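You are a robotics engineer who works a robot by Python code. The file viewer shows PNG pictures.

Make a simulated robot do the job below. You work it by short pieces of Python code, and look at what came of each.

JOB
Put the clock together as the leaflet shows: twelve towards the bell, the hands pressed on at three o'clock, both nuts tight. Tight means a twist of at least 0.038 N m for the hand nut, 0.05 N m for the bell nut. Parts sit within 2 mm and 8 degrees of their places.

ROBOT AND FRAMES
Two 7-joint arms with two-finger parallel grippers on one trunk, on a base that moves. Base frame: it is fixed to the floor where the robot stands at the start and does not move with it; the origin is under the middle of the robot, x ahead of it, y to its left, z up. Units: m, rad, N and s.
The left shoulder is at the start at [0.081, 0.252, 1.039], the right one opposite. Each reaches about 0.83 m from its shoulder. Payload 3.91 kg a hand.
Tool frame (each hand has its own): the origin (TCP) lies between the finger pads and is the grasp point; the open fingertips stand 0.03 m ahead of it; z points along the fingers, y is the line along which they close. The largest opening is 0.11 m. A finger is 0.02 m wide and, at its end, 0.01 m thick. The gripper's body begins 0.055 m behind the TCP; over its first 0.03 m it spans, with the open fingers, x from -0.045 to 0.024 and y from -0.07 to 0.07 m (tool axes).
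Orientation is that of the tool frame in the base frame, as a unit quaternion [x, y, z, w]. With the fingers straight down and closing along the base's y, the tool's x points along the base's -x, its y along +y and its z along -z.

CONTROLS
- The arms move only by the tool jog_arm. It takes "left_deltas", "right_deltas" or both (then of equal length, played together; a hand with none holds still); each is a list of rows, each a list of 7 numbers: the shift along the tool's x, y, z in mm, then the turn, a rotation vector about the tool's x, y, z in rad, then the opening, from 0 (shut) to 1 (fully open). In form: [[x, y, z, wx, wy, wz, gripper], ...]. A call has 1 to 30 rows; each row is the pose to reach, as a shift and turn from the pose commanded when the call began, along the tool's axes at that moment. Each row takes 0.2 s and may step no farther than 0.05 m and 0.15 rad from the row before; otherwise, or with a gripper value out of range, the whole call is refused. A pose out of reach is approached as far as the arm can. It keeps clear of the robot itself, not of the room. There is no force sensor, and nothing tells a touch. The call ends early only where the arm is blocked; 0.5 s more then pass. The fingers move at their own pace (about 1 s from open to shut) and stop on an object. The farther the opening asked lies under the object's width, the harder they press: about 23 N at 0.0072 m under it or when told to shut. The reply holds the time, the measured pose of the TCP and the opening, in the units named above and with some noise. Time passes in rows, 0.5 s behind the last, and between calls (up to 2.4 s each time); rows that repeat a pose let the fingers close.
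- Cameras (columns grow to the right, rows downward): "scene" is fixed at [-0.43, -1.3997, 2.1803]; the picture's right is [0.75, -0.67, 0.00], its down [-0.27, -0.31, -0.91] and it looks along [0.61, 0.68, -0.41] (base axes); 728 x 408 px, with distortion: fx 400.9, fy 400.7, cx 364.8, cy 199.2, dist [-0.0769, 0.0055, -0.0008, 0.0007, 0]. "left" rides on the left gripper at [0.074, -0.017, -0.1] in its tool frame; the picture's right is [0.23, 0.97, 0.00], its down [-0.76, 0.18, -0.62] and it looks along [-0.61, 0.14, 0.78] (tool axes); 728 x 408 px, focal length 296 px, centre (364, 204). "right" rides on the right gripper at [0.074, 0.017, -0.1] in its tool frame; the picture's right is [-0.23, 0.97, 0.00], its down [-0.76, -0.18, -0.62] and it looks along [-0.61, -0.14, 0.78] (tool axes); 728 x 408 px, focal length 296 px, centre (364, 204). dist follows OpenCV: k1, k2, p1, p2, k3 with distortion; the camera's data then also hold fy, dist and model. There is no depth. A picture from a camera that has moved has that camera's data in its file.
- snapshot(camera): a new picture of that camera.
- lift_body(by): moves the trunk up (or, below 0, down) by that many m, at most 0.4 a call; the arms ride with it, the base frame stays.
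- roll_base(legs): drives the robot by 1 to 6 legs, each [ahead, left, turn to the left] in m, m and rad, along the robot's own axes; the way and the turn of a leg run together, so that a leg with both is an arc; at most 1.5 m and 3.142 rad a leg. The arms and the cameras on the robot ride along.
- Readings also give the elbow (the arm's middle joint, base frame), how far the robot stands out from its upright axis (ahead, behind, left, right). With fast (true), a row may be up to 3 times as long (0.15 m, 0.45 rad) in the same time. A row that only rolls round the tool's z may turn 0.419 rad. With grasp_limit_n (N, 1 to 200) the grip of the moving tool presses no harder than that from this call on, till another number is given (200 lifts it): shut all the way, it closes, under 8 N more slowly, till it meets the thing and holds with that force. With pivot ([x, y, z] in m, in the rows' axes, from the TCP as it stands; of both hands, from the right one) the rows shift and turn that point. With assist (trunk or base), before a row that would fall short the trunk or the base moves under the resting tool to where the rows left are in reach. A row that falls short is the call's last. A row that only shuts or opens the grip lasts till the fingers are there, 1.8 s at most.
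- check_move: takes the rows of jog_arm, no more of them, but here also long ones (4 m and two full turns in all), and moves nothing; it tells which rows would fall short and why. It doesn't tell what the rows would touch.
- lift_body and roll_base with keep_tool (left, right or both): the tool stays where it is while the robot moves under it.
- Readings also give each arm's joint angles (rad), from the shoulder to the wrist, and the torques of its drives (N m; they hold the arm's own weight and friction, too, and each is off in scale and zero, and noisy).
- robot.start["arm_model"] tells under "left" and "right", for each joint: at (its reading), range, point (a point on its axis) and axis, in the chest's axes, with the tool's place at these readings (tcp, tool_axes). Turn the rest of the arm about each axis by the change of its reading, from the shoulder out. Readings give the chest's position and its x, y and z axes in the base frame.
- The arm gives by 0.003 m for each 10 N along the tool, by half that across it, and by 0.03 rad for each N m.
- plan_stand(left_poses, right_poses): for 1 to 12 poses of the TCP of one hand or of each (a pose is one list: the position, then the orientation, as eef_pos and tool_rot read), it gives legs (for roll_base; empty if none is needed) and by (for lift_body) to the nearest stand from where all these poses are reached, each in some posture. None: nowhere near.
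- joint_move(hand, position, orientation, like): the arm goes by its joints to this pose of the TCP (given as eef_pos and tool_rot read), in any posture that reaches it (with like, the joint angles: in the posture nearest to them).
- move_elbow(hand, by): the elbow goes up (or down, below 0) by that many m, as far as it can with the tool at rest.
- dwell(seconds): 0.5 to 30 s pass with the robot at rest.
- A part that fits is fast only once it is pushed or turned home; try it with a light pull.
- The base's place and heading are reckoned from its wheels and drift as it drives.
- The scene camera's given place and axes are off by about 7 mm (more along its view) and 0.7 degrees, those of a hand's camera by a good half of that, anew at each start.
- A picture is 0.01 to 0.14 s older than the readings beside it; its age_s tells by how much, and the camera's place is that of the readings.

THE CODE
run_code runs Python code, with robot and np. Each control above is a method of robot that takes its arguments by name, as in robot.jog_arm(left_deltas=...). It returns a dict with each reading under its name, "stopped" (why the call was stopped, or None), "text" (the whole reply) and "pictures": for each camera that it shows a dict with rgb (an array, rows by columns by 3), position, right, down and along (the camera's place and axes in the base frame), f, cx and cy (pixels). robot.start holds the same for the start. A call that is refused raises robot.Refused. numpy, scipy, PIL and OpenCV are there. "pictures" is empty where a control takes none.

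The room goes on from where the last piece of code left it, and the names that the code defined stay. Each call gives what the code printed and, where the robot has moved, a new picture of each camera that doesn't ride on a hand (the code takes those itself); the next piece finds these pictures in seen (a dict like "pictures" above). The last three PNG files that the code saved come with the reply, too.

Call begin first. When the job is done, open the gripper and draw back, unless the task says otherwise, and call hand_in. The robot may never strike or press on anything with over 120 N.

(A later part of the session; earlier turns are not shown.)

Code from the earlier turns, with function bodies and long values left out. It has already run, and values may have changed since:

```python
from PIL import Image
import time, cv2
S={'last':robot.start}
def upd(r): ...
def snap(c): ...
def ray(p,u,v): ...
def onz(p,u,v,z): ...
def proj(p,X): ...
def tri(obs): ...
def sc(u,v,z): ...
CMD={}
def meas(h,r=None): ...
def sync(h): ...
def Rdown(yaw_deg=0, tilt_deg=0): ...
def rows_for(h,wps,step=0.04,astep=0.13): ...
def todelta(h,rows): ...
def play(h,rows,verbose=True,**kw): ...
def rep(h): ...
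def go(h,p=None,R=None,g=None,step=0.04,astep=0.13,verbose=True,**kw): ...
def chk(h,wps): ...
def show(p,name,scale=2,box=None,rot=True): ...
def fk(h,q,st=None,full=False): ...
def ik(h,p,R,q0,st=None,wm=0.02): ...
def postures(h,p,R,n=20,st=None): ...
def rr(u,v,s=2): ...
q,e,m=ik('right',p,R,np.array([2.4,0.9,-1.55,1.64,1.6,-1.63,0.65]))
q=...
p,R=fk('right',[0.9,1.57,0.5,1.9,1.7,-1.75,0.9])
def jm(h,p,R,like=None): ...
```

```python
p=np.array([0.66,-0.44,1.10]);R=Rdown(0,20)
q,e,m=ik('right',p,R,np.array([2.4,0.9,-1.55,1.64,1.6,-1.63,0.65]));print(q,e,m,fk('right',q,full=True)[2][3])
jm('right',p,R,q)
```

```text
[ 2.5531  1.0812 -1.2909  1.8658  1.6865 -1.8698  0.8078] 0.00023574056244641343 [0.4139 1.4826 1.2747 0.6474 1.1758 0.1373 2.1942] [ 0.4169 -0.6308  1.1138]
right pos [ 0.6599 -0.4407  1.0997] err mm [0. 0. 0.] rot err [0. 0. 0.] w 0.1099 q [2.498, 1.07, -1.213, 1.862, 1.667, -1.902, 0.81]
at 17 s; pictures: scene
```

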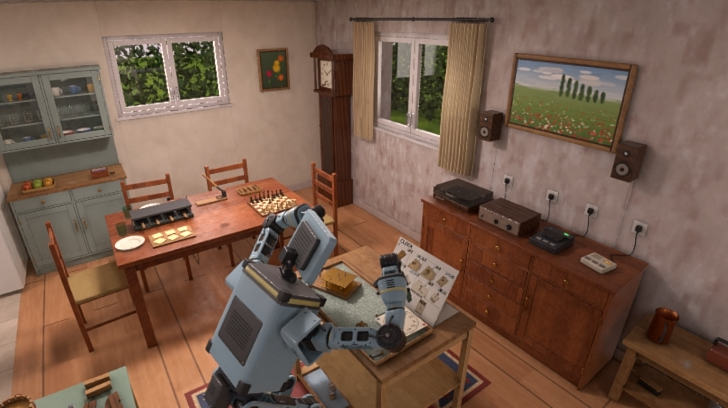

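```python
LP=np.array([[1.0269,-0.2359,1.068],[0.9734,-0.1259,0.9928],[0.9425,-0.4445,0.9901],[0.832,-0.5328,0.842],[1.0172,-0.3463,1.0672]])
lc=LP.mean(0);ln=np.linalg.svd(LP-lc)[2][2];ln*=np.sign(ln[2]);print(ln)
lu=np.cross([0,0,1],ln);lu/=np.linalg.norm(lu);lv=np.cross(ln,lu);print(lu,lv)
CAMP={'left':np.array([0.074,-0.017,-0.1]),'right':np.array([0.074,0.017,-0.1])}
def lookpose(h,T,dist,R,ang=19):
    d=np.array([-np.sin(np.radians(ang)),-CAMP[h][1]/0.18,np.cos(np.radians(ang))]);d/=np.linalg.norm(d)
    return np.array(T)-R.apply(d)*dist-R.apply(CAMP[h])
def rect(p,c,u,v,w,hh,res):
    a=(np.arange(int(w/res))+.5)*res-w/2;b=hh/2-(np.arange(int(hh/res))+.5)*res
    X=np.array(c)+a[None,:,None]*np.array(u)+b[:,None,None]*np.array(v)
    uv=proj(p,X.reshape(-1,3)).reshape(len(b),len(a),2).astype(np.float32)
    return cv2.remap(p['rgb'],uv[...,0]-0.5,uv[...,1]-0.5,cv2.INTER_LANCZOS4)
LV=[]
for y in [-0.50,-0.39,-0.29]:
    T=LP[0]+lu*(y-LP[0][1])/lu[1]-lv*0.045
    R=Rdown(-5,35);p=lookpose('right',T,0.205,R);print(p,(p+R.apply([0,0,.03])-lc)@ln)
    go('right',p,R);P=snap('right');LV.append((P,T))
    Image.fromarray(rect(P,T,lu,lv,0.2,0.15,0.00016)).save(f'l{len(LV)}.png')
```

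```text
[-0.7941  0.0609  0.6047]
[-0.0765 -0.9971  0.    ] [ 0.603  -0.0463  0.7964]
[ 0.9327 -0.4915  1.1127] 0.05534779779059254
right pos [ 0.9324 -0.4921  1.1105] err mm [-0.3439 -0.5568 -2.1521] rot err [-0.0068  0.0075 -0.0031] w 0.1099 q [2.463, 0.471, -1.306, 0.562, 1.265, -1.421, 0.159]
[ 0.9412 -0.3815  1.1127] 0.055347797790592505
right pos [ 0.9435 -0.3808  1.1098] err mm [ 2.3168  0.7432 -2.8521] rot err [-0.0064  0.0031 -0.005 ] w 0.1099 q [2.447, 0.321, -1.292, 0.627, 1.194, -1.449, 0.368]
[ 0.9489 -0.2815  1.1127] 0.05534779779059265
right pos [ 0.951  -0.2817  1.111 ] err mm [ 2.1447 -0.1568 -1.6521] rot err [-0.0057  0.0031 -0.0006] w 0.1099 q [2.466, 0.056, -1.274, 0.393, 1.143, -1.422, 0.407]
at 21 s; pictures: scene, l1.png, l2.png, l3.png
```

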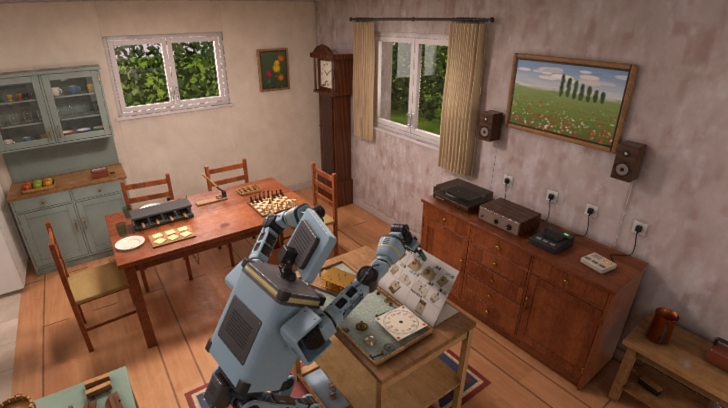

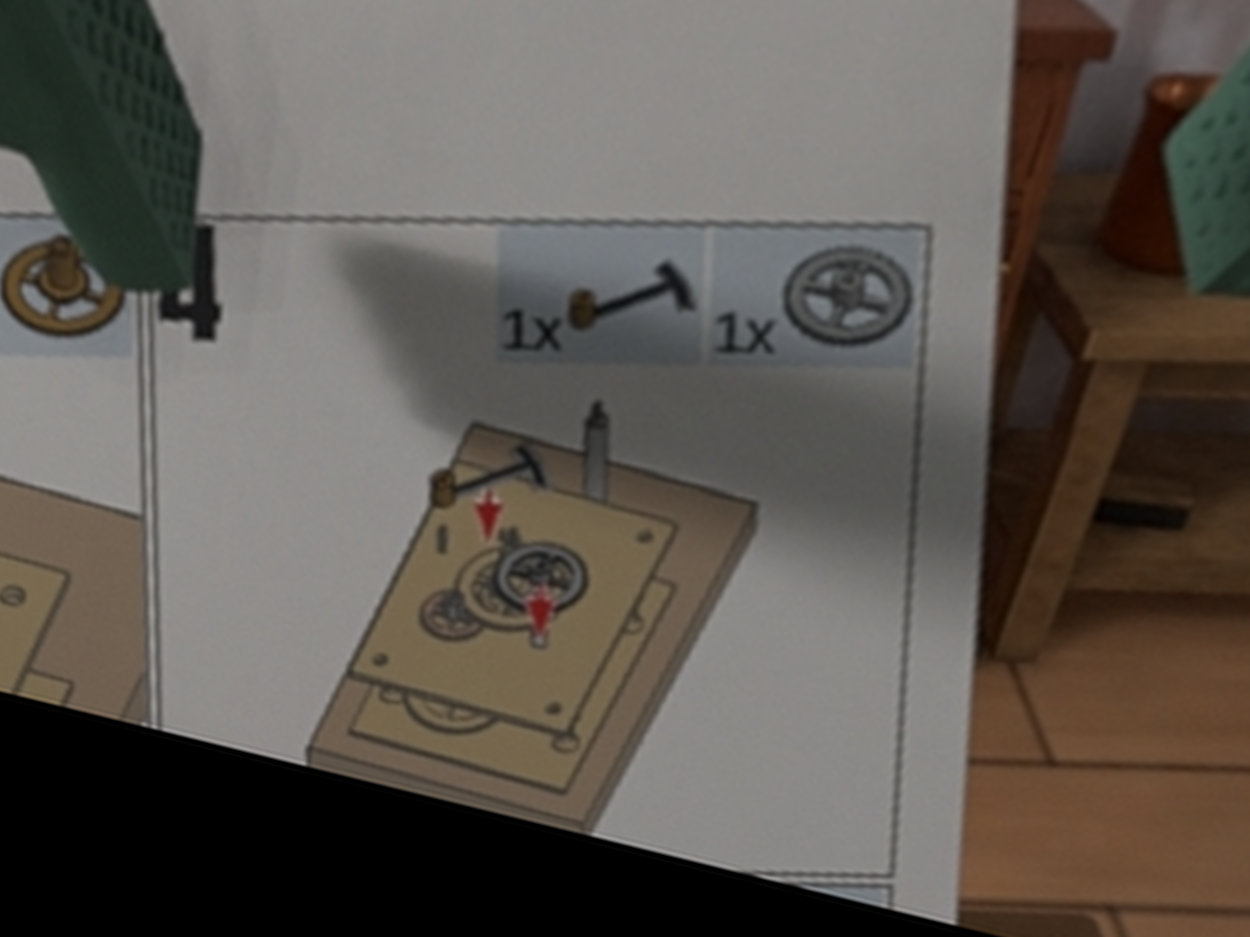

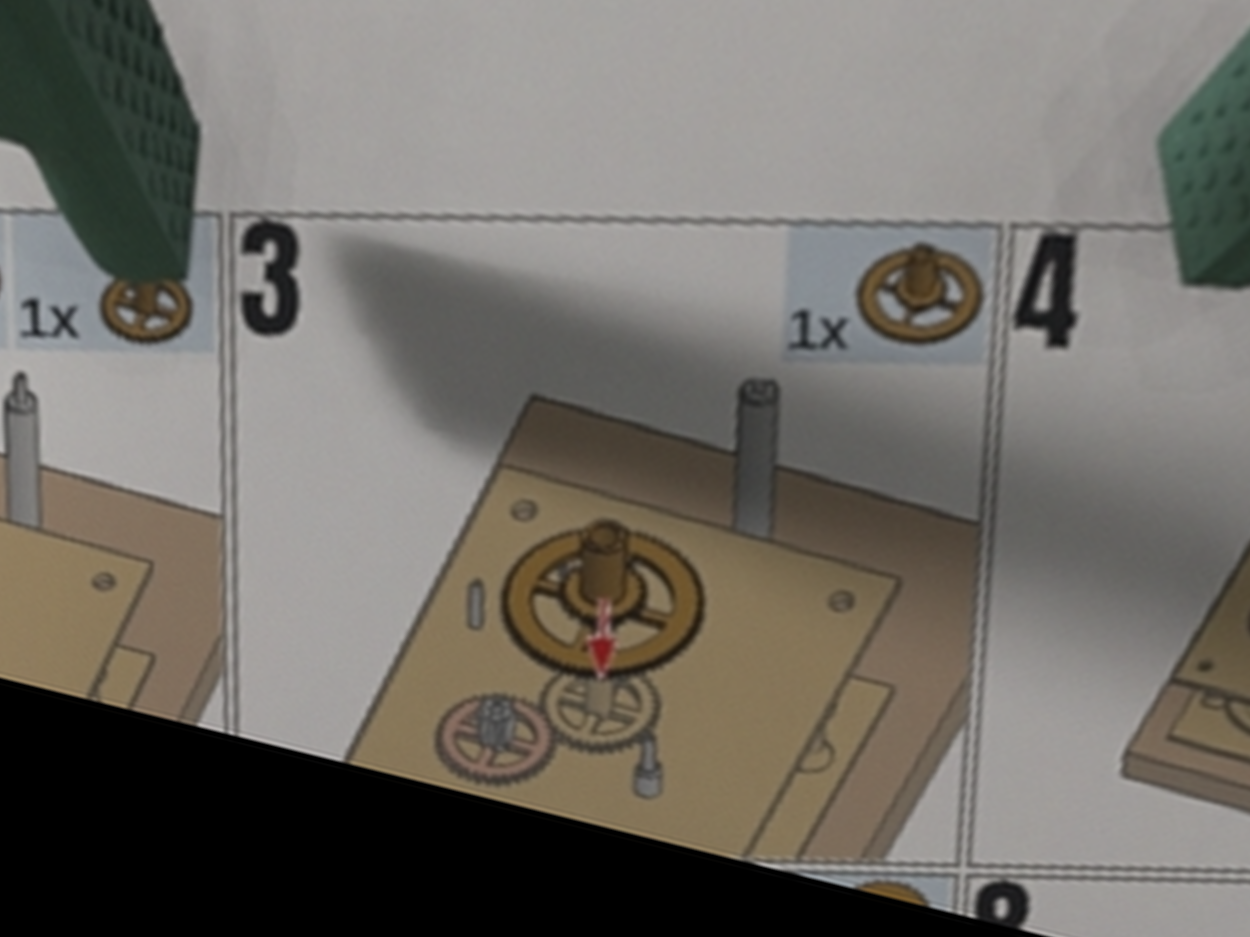

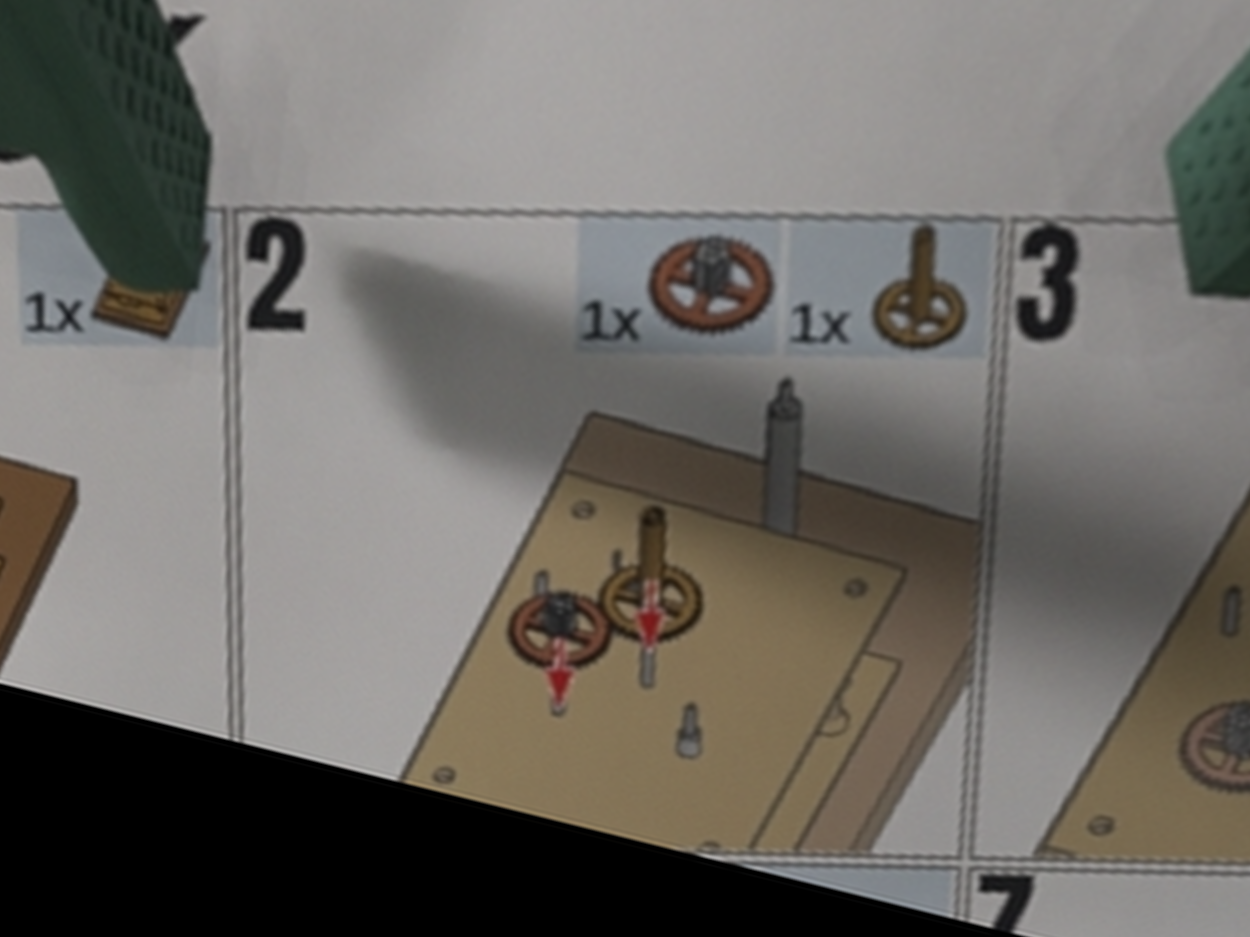

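```python
for y in [-0.17,-0.28,-0.39]:
    T=LP[0]+lu*(y-LP[0][1])/lu[1]-lv*0.165
    R=Rdown(-5,37);p=lookpose('right',T,0.22,R,21);print(p,(p+R.apply([0,0,.03])-lc)@ln)
    go('right',p,R);P=snap('right');LV.append((P,T))
    Image.fromarray(rect(P,T,lu,lv,0.2,0.15,0.00016)).save(f'l{len(LV)}.png')
```

```text
[ 0.8666 -0.1529  1.0173] 0.07057135017674639
right pos [ 0.8663 -0.1528  1.0158] err mm [-0.2791  0.1029 -1.525 ] rot err [-0.0069 -0.0019 -0.0057] w 0.1099 q [2.349, 0.195, -1.457, 1.222, 1.108, -1.489, 1.107]
[ 0.8581 -0.2629  1.0173] 0.07057135017674641
right pos [ 0.8564 -0.2619  1.0157] err mm [-1.7398  1.0029 -1.625 ] rot err [-0.0037 -0.0001 -0.0026] w 0.1099 q [2.309, 0.497, -1.415, 1.457, 1.117, -1.484, 1.03]
[ 0.8497 -0.3729  1.0173] 0.07057135017674628
right pos [ 0.849  -0.3743  1.0169] err mm [-0.7005 -1.3971 -0.425 ] rot err [-0.0037 -0.0001 -0.0026] w 0.1099 q [2.278, 0.754, -1.379, 1.545, 1.157, -1.431, 0.866]
at 25 s; pictures: scene, l4.png, l5.png, l6.png
```

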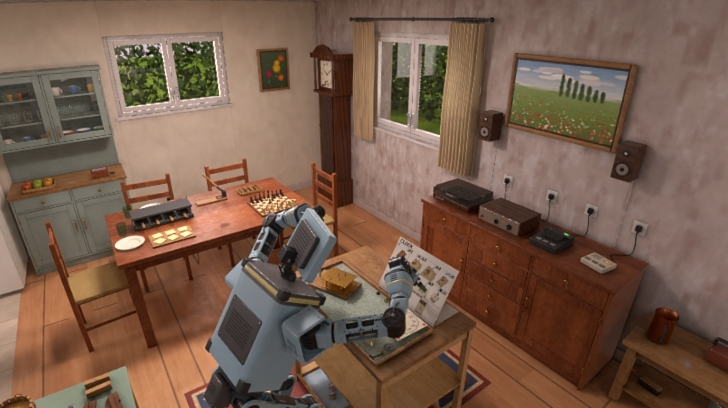

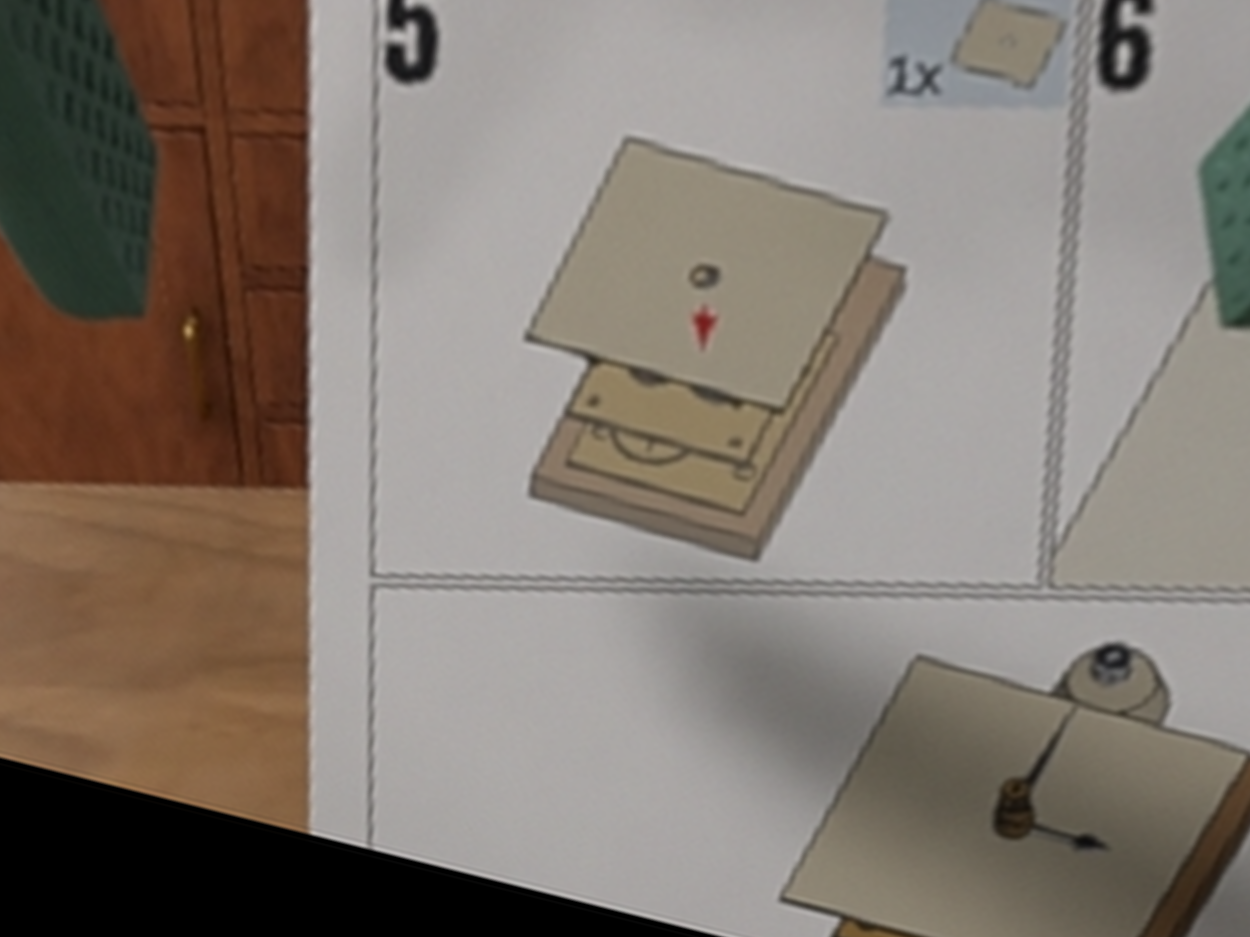

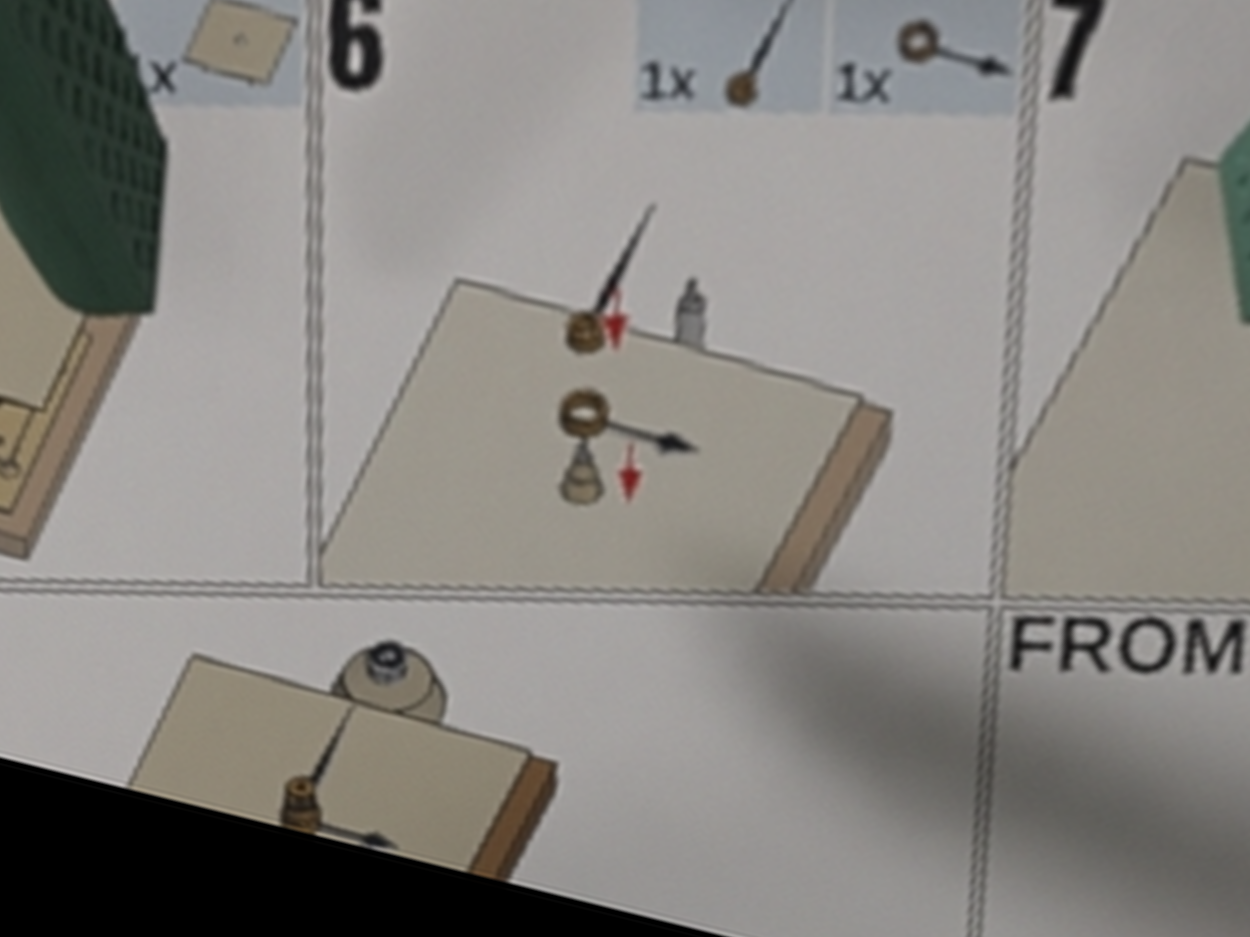

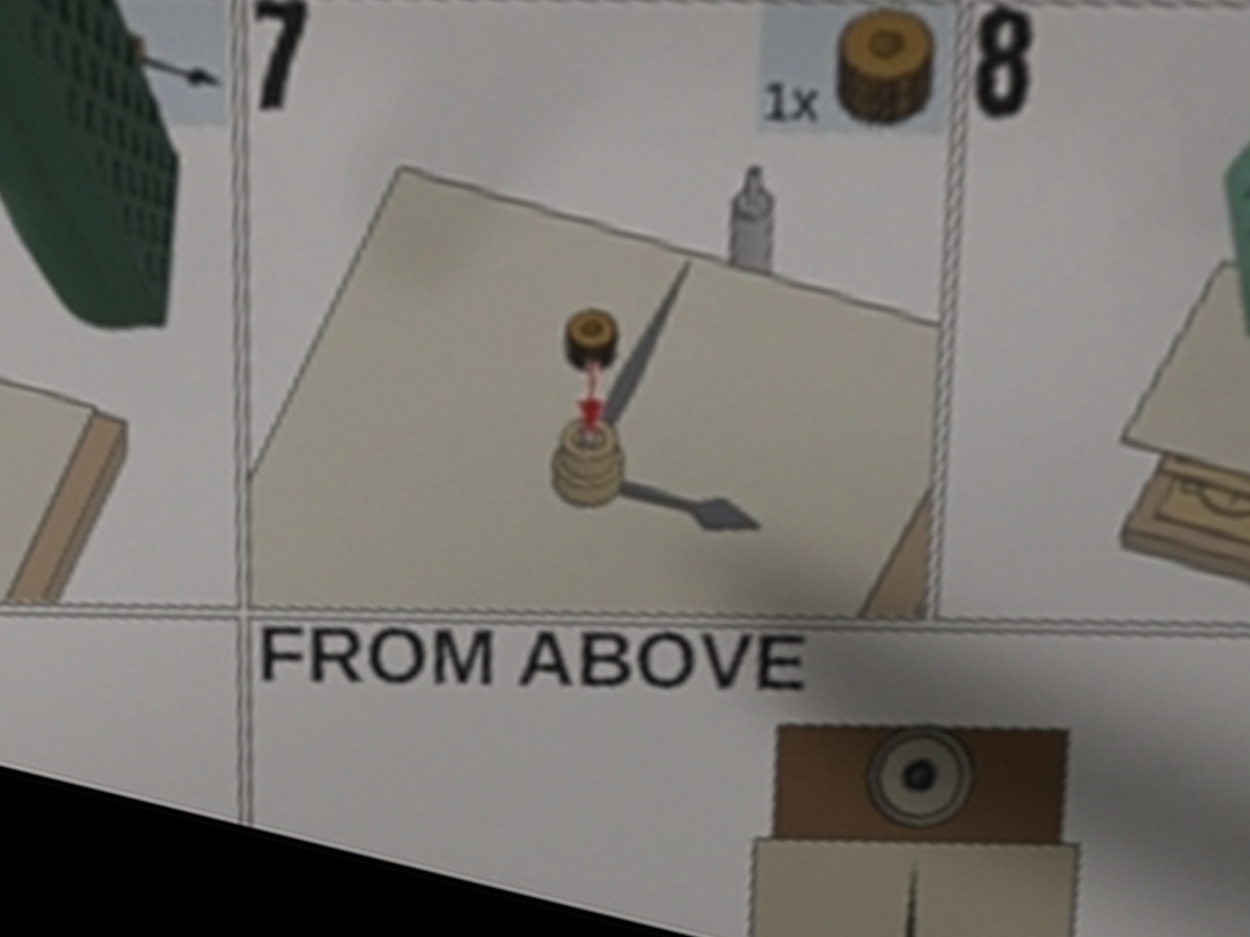

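```python
for y,dv,tl,d in [(-0.50,0.15,37,0.22),(-0.45,0.25,20,0.24),(-0.18,0.06,40,0.24)]:
    T=LP[0]+lu*(y-LP[0][1])/lu[1]-lv*dv
    R=Rdown(-5,tl);p=lookpose('right',T,d,R,21);print(p,(p+R.apply([0,0,.03])-lc)@ln)
    go('right',p,R);P=snap('right');LV.append((P,T))
    Image.fromarray(rect(P,T,lu,lv,0.2,0.15,0.00016)).save(f'l{len(LV)}.png')
```

```text
[ 0.8503 -0.4836  1.0293] 0.07057135017674637
right pos [ 0.8492 -0.4841  1.0282] err mm [-1.1055 -0.5033 -1.0715] rot err [-0.0037 -0.0001 -0.0026] w 0.1099 q [2.265, 0.922, -1.328, 1.45, 1.227, -1.379, 0.606]
[ 0.8074 -0.4283  0.9806] 0.08219999903760203
right pos [ 0.8068 -0.4285  0.9774] err mm [-0.605  -0.2306 -3.1597] rot err [-0.0109  0.0034 -0.    ] w 0.1099 q [2.227, 0.84, -1.347, 1.491, 1.36, -1.6, 0.712]
[ 0.9078 -0.164   1.107 ] 0.09099639435496669
right pos [ 0.909  -0.1631  1.1061] err mm [ 1.1812  0.9086 -0.9147] rot err [-0.0066  0.0099 -0.0047] w 0.1099 q [2.449, 0.052, -1.388, 0.817, 1.129, -1.463, 0.833]
at 30 s; pictures: scene, l7.png, l8.png, l9.png
```

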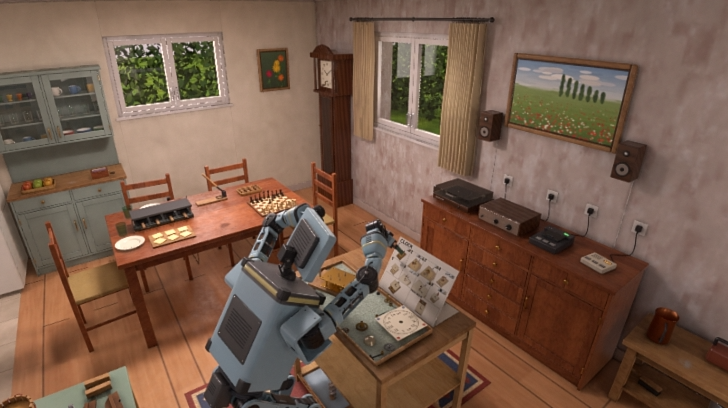

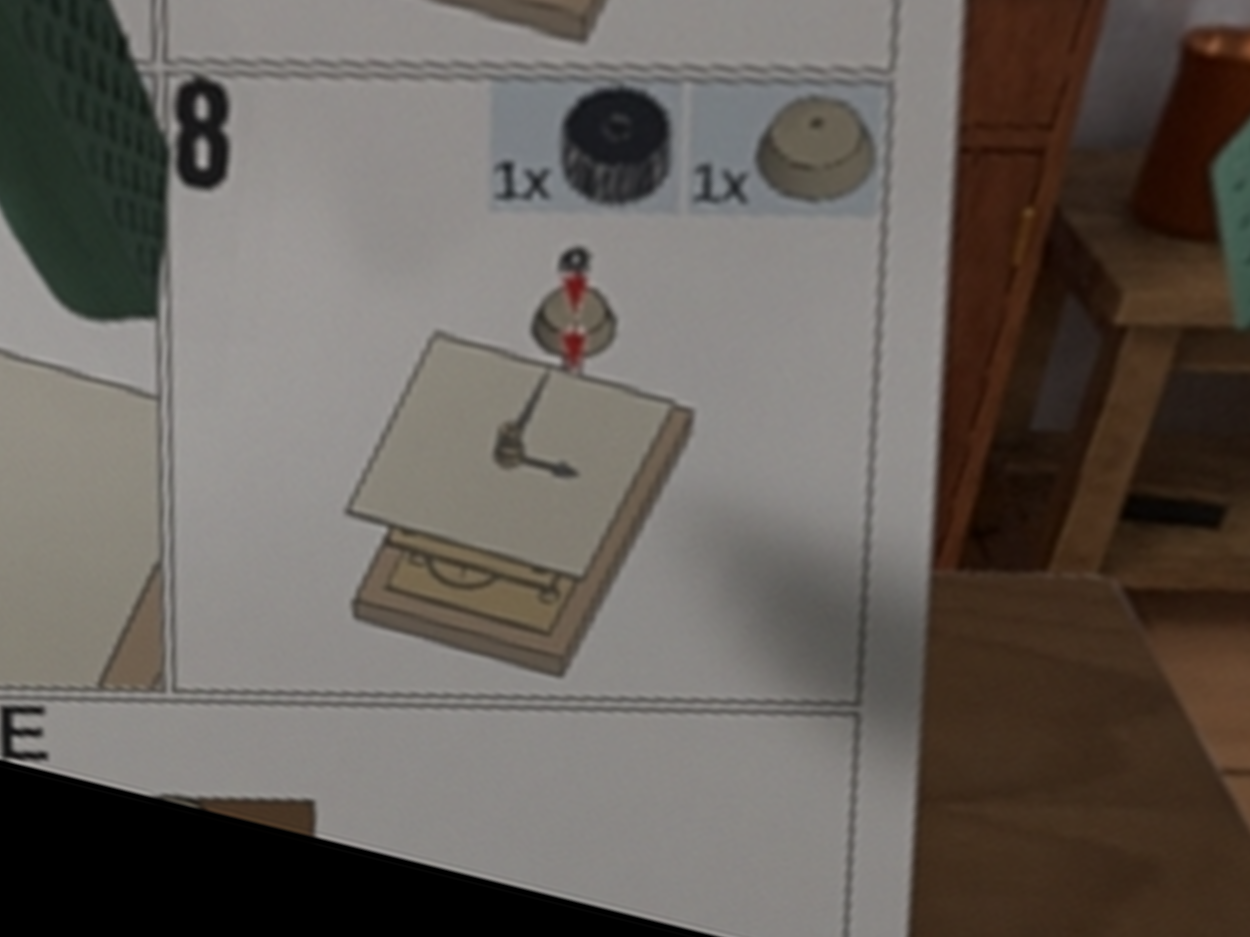

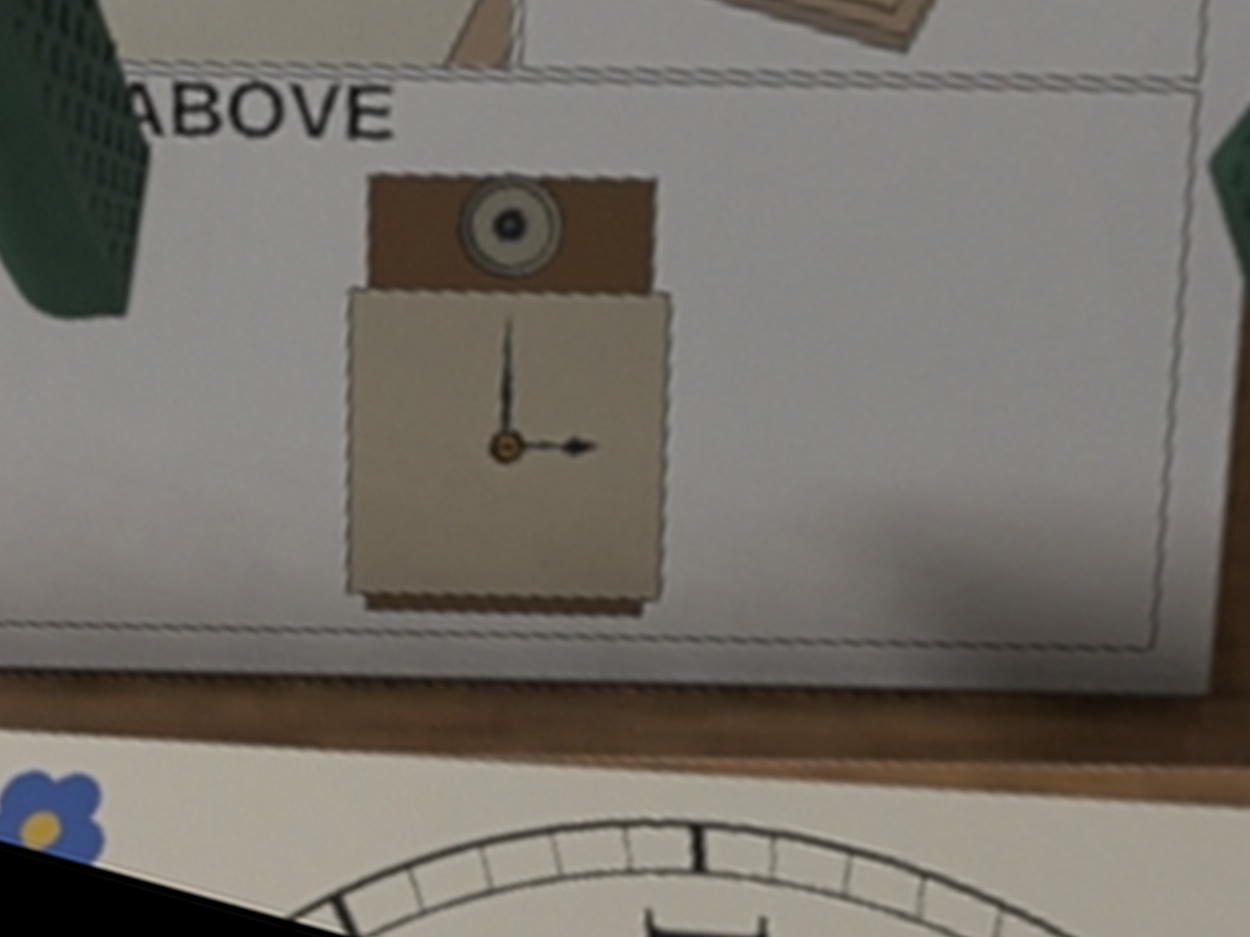

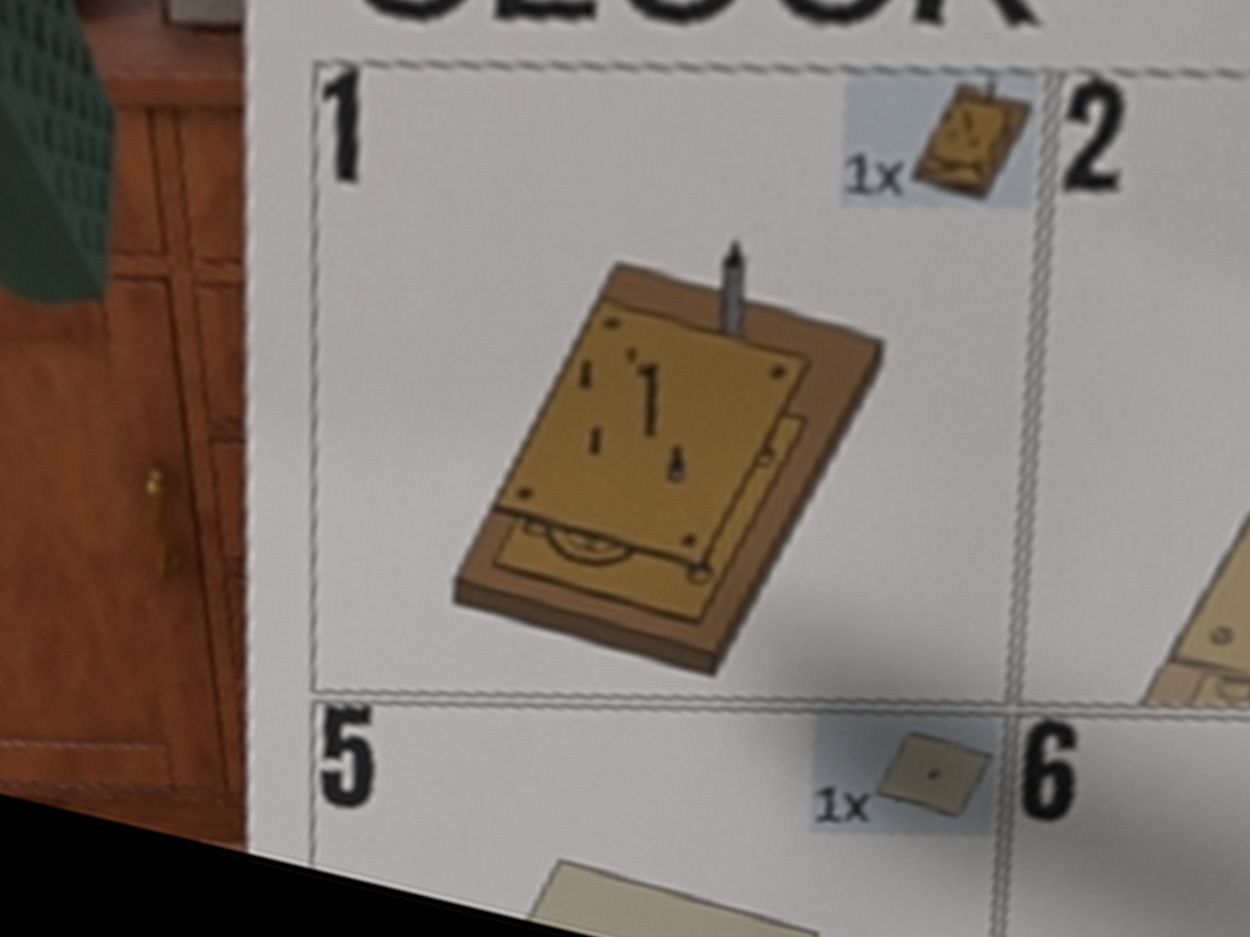

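```python
go('left',[0.52,0.30,1.12],Rdown(0,0))
VIEWS=[]
def view(h,name=None):
    P=snap(h);P=dict(P);P['h']=h;P['st']={k:v for k,v in S['last'].items() if k not in('pictures','text')};P['cmd']=(CMD[h][0].copy(),CMD[h][1]);P['id']=len(VIEWS);VIEWS.append(P)
    if name: show(P,name)
    return P
go('right',[0.76,-0.12,1.08],Rdown(0,10))
go('right',[0.68,-0.02,1.01],Rdown(0,0));view('right','a')
go('right',[0.66,-0.02,1.01],Rdown(30,0));view('right','b')
go('right',[0.61,-0.06,1.00],Rdown(30,15));view('right','c')
```

```text
!! STOP None time_s: 31.2
left_eef_pos: [0.5396, 0.2295, 1.12]
left_tool_rot: [-0.002, 1.0, 0.0, 0.0]
left_gripper_width: 0.11
left_joint angles: [2.944, 1.127, -1.625, 1.979, -0.958, 2.016, -2.155]
left_joint torques: [7.37, -8.5, 5.87, -3.67, -0.06, 0.52, -0.29]
left_elbow: [0.3678, 0.4396, 1.1638]
left hand out of reach, approached as far as the arm can: row 6 (row 6: joint 1, 6 at its end (1 is at the shoulder); short by 0.037 m and 0.0 rad)
right_eef_pos: [0.9084, -0.1633, 1.1055]
right_tool_rot: [0.041, 0.94, -0.018, 0.338]
right_gripper_width: 0.1099
right_joint angles: [2.452, 0.056, -1.388, 0.822, 1.129, -1.464, 0.833]
right_joint torques: [21.11, 0.75, 4.04, -0.12, -0.4, 0.37, 0.02]
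right_elbow: [0.566, -0.3394, 1.1484]
left joints allow a turn about the tool's z of: [0.698, -5.061]
trunk travel left (down, up): [-0.304, 0.21]
robot x, y, heading: [0.1729, -0.0992, 0.005]
stands out: [0.771, 0.315, 0.608, 0.316]
chest position: [0.233, -0.1005, 1.054]
chest axes: [[0.8347, 0.0026, -0.5507], [-0.003, 1.0, 0.0002], [0.5507, 0.0015, 0.8347]]
right pos [ 0.7614 -0.1197  1.0771] err mm [ 1.4  0.3 -2.9] rot err [-0.0038  0.0003 -0.0023] w 0.1099 q [2.454, 0.099, -1.33, 1.108, 1.569, -1.861, 1.026]
right pos [ 0.6807 -0.0205  1.0068] err mm [ 0.7 -0.5 -3.2] rot err [-0.002  0.004 -0.004] w 0.1099 q [2.351, -0.075, -1.377, 1.178, 1.696, -1.815, 1.293]
right pos [ 0.6611 -0.0205  1.0077] err mm [ 1.1 -0.5 -2.3] rot err [-0.0019 -0.0005  0.0003] w 0.1099 q [2.372, -0.047, -1.388, 1.276, 1.737, -1.799, 0.841]
right pos [ 0.6094 -0.0583  0.9977] err mm [-0.6  1.7 -2.3] rot err [ 0.0033  0.0052 -0.0006] w 0.1099 q [2.347, 0.195, -1.377, 1.834, 1.59, -1.63, 1.138]
at 37 s; pictures: scene, a.png, b.png, c.png
```

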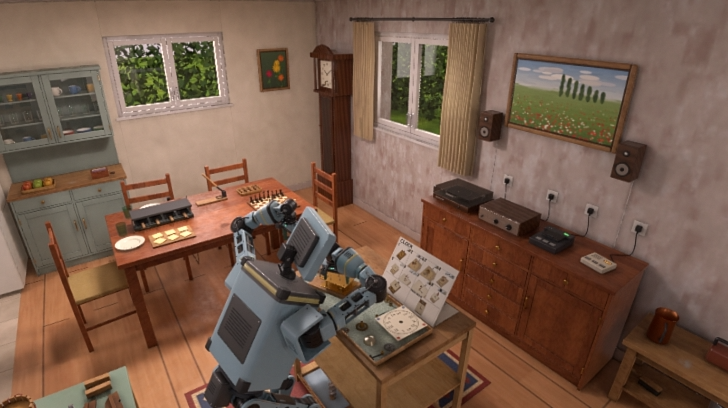

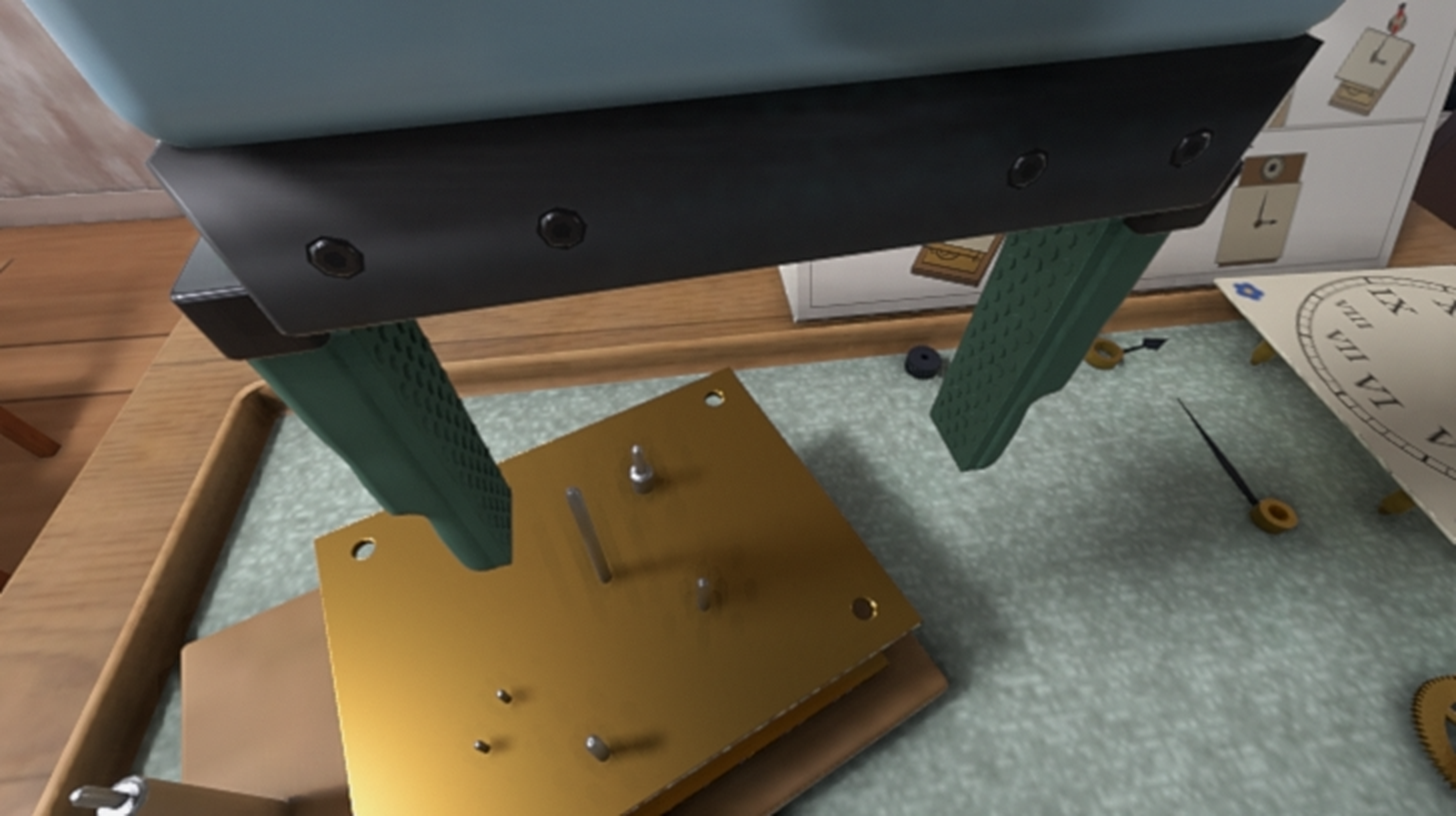

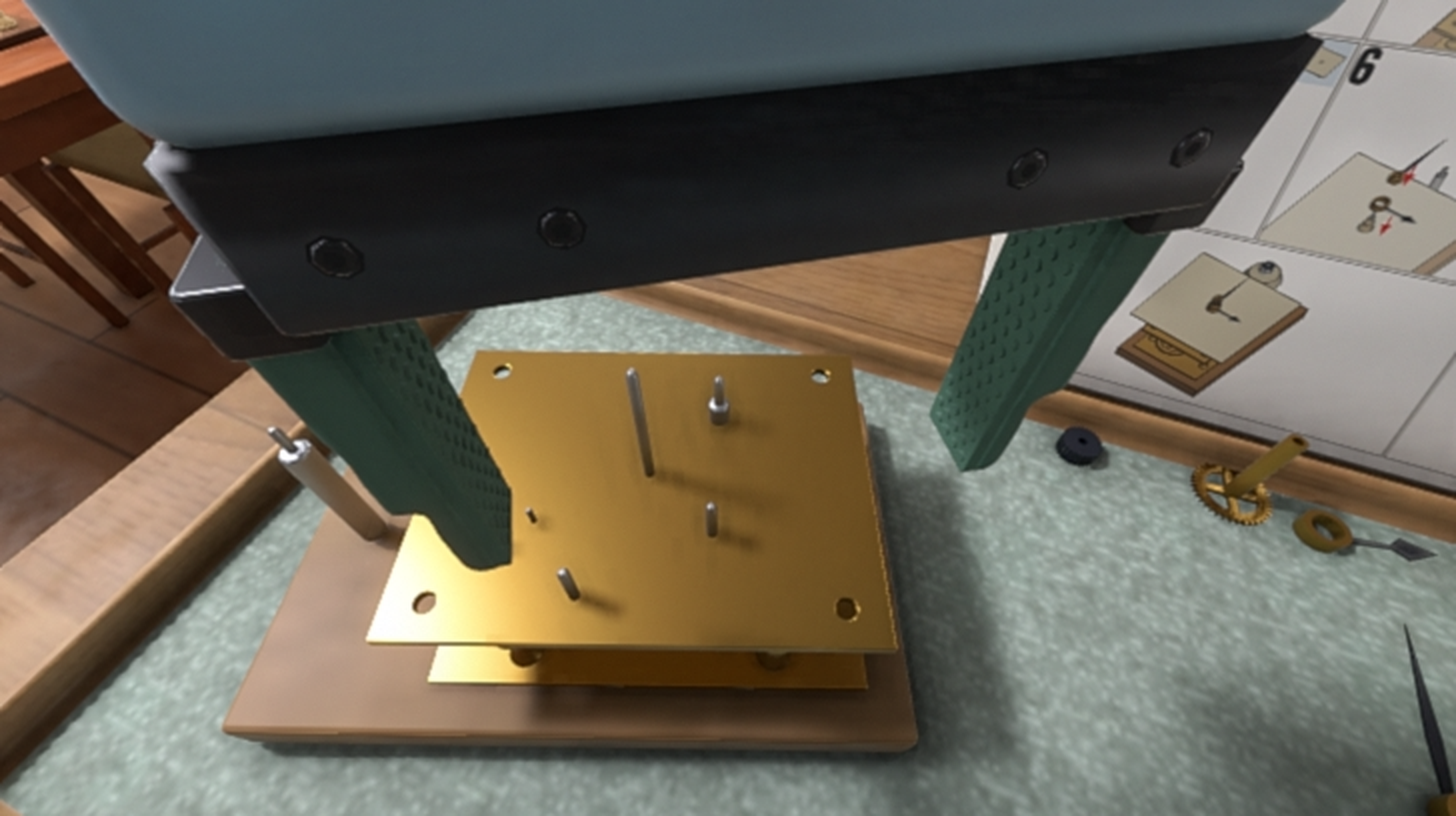

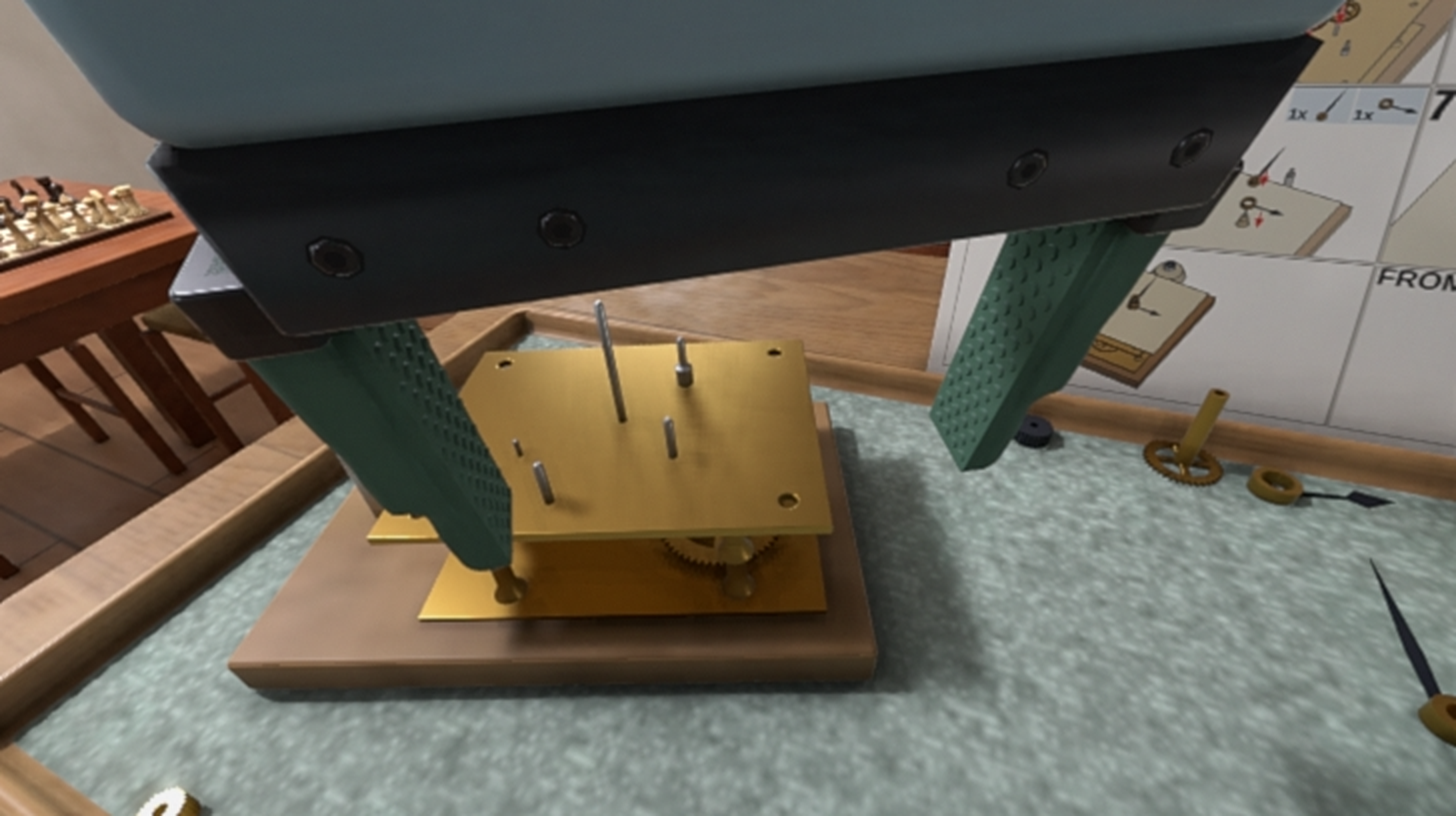

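```python
Pa=VIEWS[-1]
def gray(P): return cv2.cvtColor(P['rgb'],cv2.COLOR_RGB2GRAY).astype(np.float32)
g0=gray(Pa)[20:180,150:450]
for i in range(8):
    r=upd(robot.dwell(seconds=0.5 if i<5 else 2));P=snap('right')
    sh=cv2.phaseCorrelate(g0.copy(),gray(P)[20:180,150:450].copy(),cv2.createHanningWindow((300,160),cv2.CV_32F))
    print(r['time_s'],(np.array(r['right_eef_pos'])-CMD['right'][0])*1000,r['right_tool_rot'],P['position'],P['along'],np.round(sh[0],2),r['chest position'])
```

```text
37.0 [-0.6  1.5 -2.2] [-0.255, 0.958, 0.034, 0.124] [ 0.5171 -0.0919  1.0758] [ 0.7514  0.2681 -0.603 ] [0.49 0.26] [0.2313, -0.1003, 1.0617]
37.5 [-0.6  1.5 -2.1] [-0.255, 0.958, 0.034, 0.124] [ 0.5171 -0.0919  1.0759] [ 0.7515  0.2682 -0.6029] [0.51 0.17] [0.2313, -0.1003, 1.0617]
38.0 [-0.7  1.5 -2.1] [-0.255, 0.958, 0.034, 0.124] [ 0.517  -0.0919  1.0759] [ 0.7515  0.2683 -0.6028] [0.47 0.2 ] [0.2313, -0.1003, 1.0617]
38.5 [-0.6  1.5 -2.1] [-0.255, 0.958, 0.034, 0.124] [ 0.517  -0.0919  1.0758] [ 0.7515  0.2682 -0.6029] [0.48 0.22] [0.2313, -0.1003, 1.0617]
39.1 [-0.6  1.5 -2.1] [-0.255, 0.958, 0.034, 0.124] [ 0.5171 -0.0919  1.0759] [ 0.7515  0.2682 -0.6029] [0.5  0.19] [0.2313, -0.1003, 1.0617]
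41.1 [-0.6  1.5 -2.1] [-0.255, 0.958, 0.034, 0.124] [ 0.5171 -0.0919  1.0759] [ 0.7515  0.2682 -0.6029] [0.48 0.2 ] [0.2313, -0.1003, 1.0617]
43.1 [-0.6  1.5 -2.1] [-0.255, 0.958, 0.034, 0.124] [ 0.5171 -0.0919  1.0759] [ 0.7515  0.2682 -0.6029] [0.5  0.18] [0.2313, -0.1003, 1.0617]
45.1 [-0.6  1.5 -2.1] [-0.255, 0.958, 0.034, 0.124] [ 0.5171 -0.0919  1.0758] [ 0.7515  0.2682 -0.6029] [0.51 0.2 ] [0.2313, -0.1003, 1.0617]
at 45 s; pictures: scene
```

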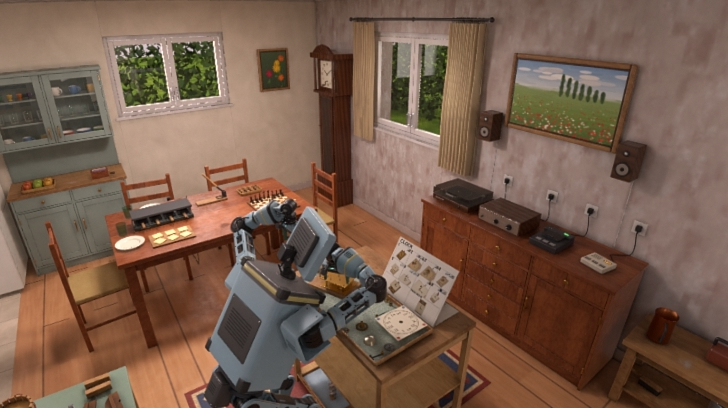

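```python
def sv(h,name=None,t=0.5):
    upd(robot.dwell(seconds=t));return view(h,name)
VIEWS.clear()
sv('right')
for i,(p,yw,tl,nm) in enumerate([([0.66,-0.02,1.02],30,0,None),([0.70,0.0,1.03],0,-8,None),([0.70,-0.06,1.03],70,0,None),([0.68,-0.15,1.02],40,5,None),([0.76,-0.2,0.96],0,0,'a'),([0.68,-0.28,0.97],0,0,None),([0.56,-0.29,0.95],0,0,'b'),([0.55,-0.44,0.95],0,0,'c')]):
    go('right',p,Rdown(yw,tl));sv('right',nm)
```

```text
right pos [ 0.661  -0.0198  1.017 ] err mm [ 1.   0.2 -3. ] rot err [-0.004   0.0072  0.0003] w 0.1099 q [2.374, -0.052, -1.384, 1.258, 1.745, -1.81, 0.834]
!! STOP None time_s: 48.2
left_eef_pos: [0.5392, 0.2277, 1.1208]
left_tool_rot: [-0.002, 1.0, 0.0, 0.0]
left_gripper_width: 0.11
left_joint angles: [2.936, 1.14, -1.656, 2.002, -0.974, 1.988, -2.161]
left_joint torques: [8.48, -8.68, 6.14, -3.85, 0.06, 0.5, -0.28]
left_elbow: [0.3635, 0.4414, 1.1723]
right_eef_pos: [0.6859, -0.0057, 1.0249]
right_tool_rot: [-0.087, 0.995, -0.002, -0.05]
right_gripper_width: 0.1099
right_joint angles: [2.417, -0.168, -1.456, 0.955, 1.845, -1.831, 1.007]
right_joint torques: [18.68, 3.24, 5.03, -0.7, 0.06, -0.06, 0.02]
right_elbow: [0.5569, -0.2644, 1.146]
right hand out of reach, approached as far as the arm can: row 4 (row 4: the arm would meet the robot's body; short by 0.007 m and 0.07 rad)
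right joints allow a turn about the tool's z of: [0.0, -4.014]
trunk travel left (down, up): [-0.311, 0.204]
robot x, y, heading: [0.1728, -0.0992, 0.005]
stands out: [0.588, 0.313, 0.611, 0.315]
chest position: [0.2298, -0.0998, 1.0652]
chest axes: [[0.841, 0.0026, -0.5411], [-0.003, 1.0, 0.0], [0.5411, 0.0016, 0.841]]
right pos [ 0.7012 -0.0603  1.0302] err mm [ 1.2 -0.3  0.2] rot err [ 0.0039 -0.0021  0.0009] w 0.1099 q [2.396, 0.021, -1.393, 1.19, 1.738, -1.826, -0.009]
right pos [ 0.6816 -0.1513  1.019 ] err mm [ 1.6 -1.3 -1. ] rot err [ 0.002  -0.0057  0.0048] w 0.1099 q [2.443, 0.363, -1.463, 1.607, 1.803, -1.691, 0.581]
right pos [ 0.7588 -0.202   0.9607] err mm [-1.2 -2.   0.7] rot err [-0.004 -0.004 -0.002] w 0.1099 q [2.367, 0.353, -1.588, 1.325, 1.747, -1.676, 0.984]
right pos [ 0.6794 -0.2803  0.9688] err mm [-0.6 -0.3 -1.2] rot err [ 0.    -0.008  0.002] w 0.1099 q [2.384, 0.689, -1.553, 1.784, 1.778, -1.695, 1.11]
right pos [ 0.5622 -0.2915  0.9489] err mm [ 2.2 -1.5 -1.1] rot err [ 0.002 -0.008 -0.002] w 0.1099 q [2.436, 0.876, -1.539, 2.251, 1.861, -1.644, 1.393]
right pos [ 0.5506 -0.4422  0.9493] err mm [ 0.6 -2.2 -0.7] rot err [ 0.006 -0.002 -0.002] w 0.1099 q [2.375, 1.344, -1.494, 2.264, 1.803, -1.759, 0.948]
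at 60 s; pictures: scene, a.png, b.png, c.png
```

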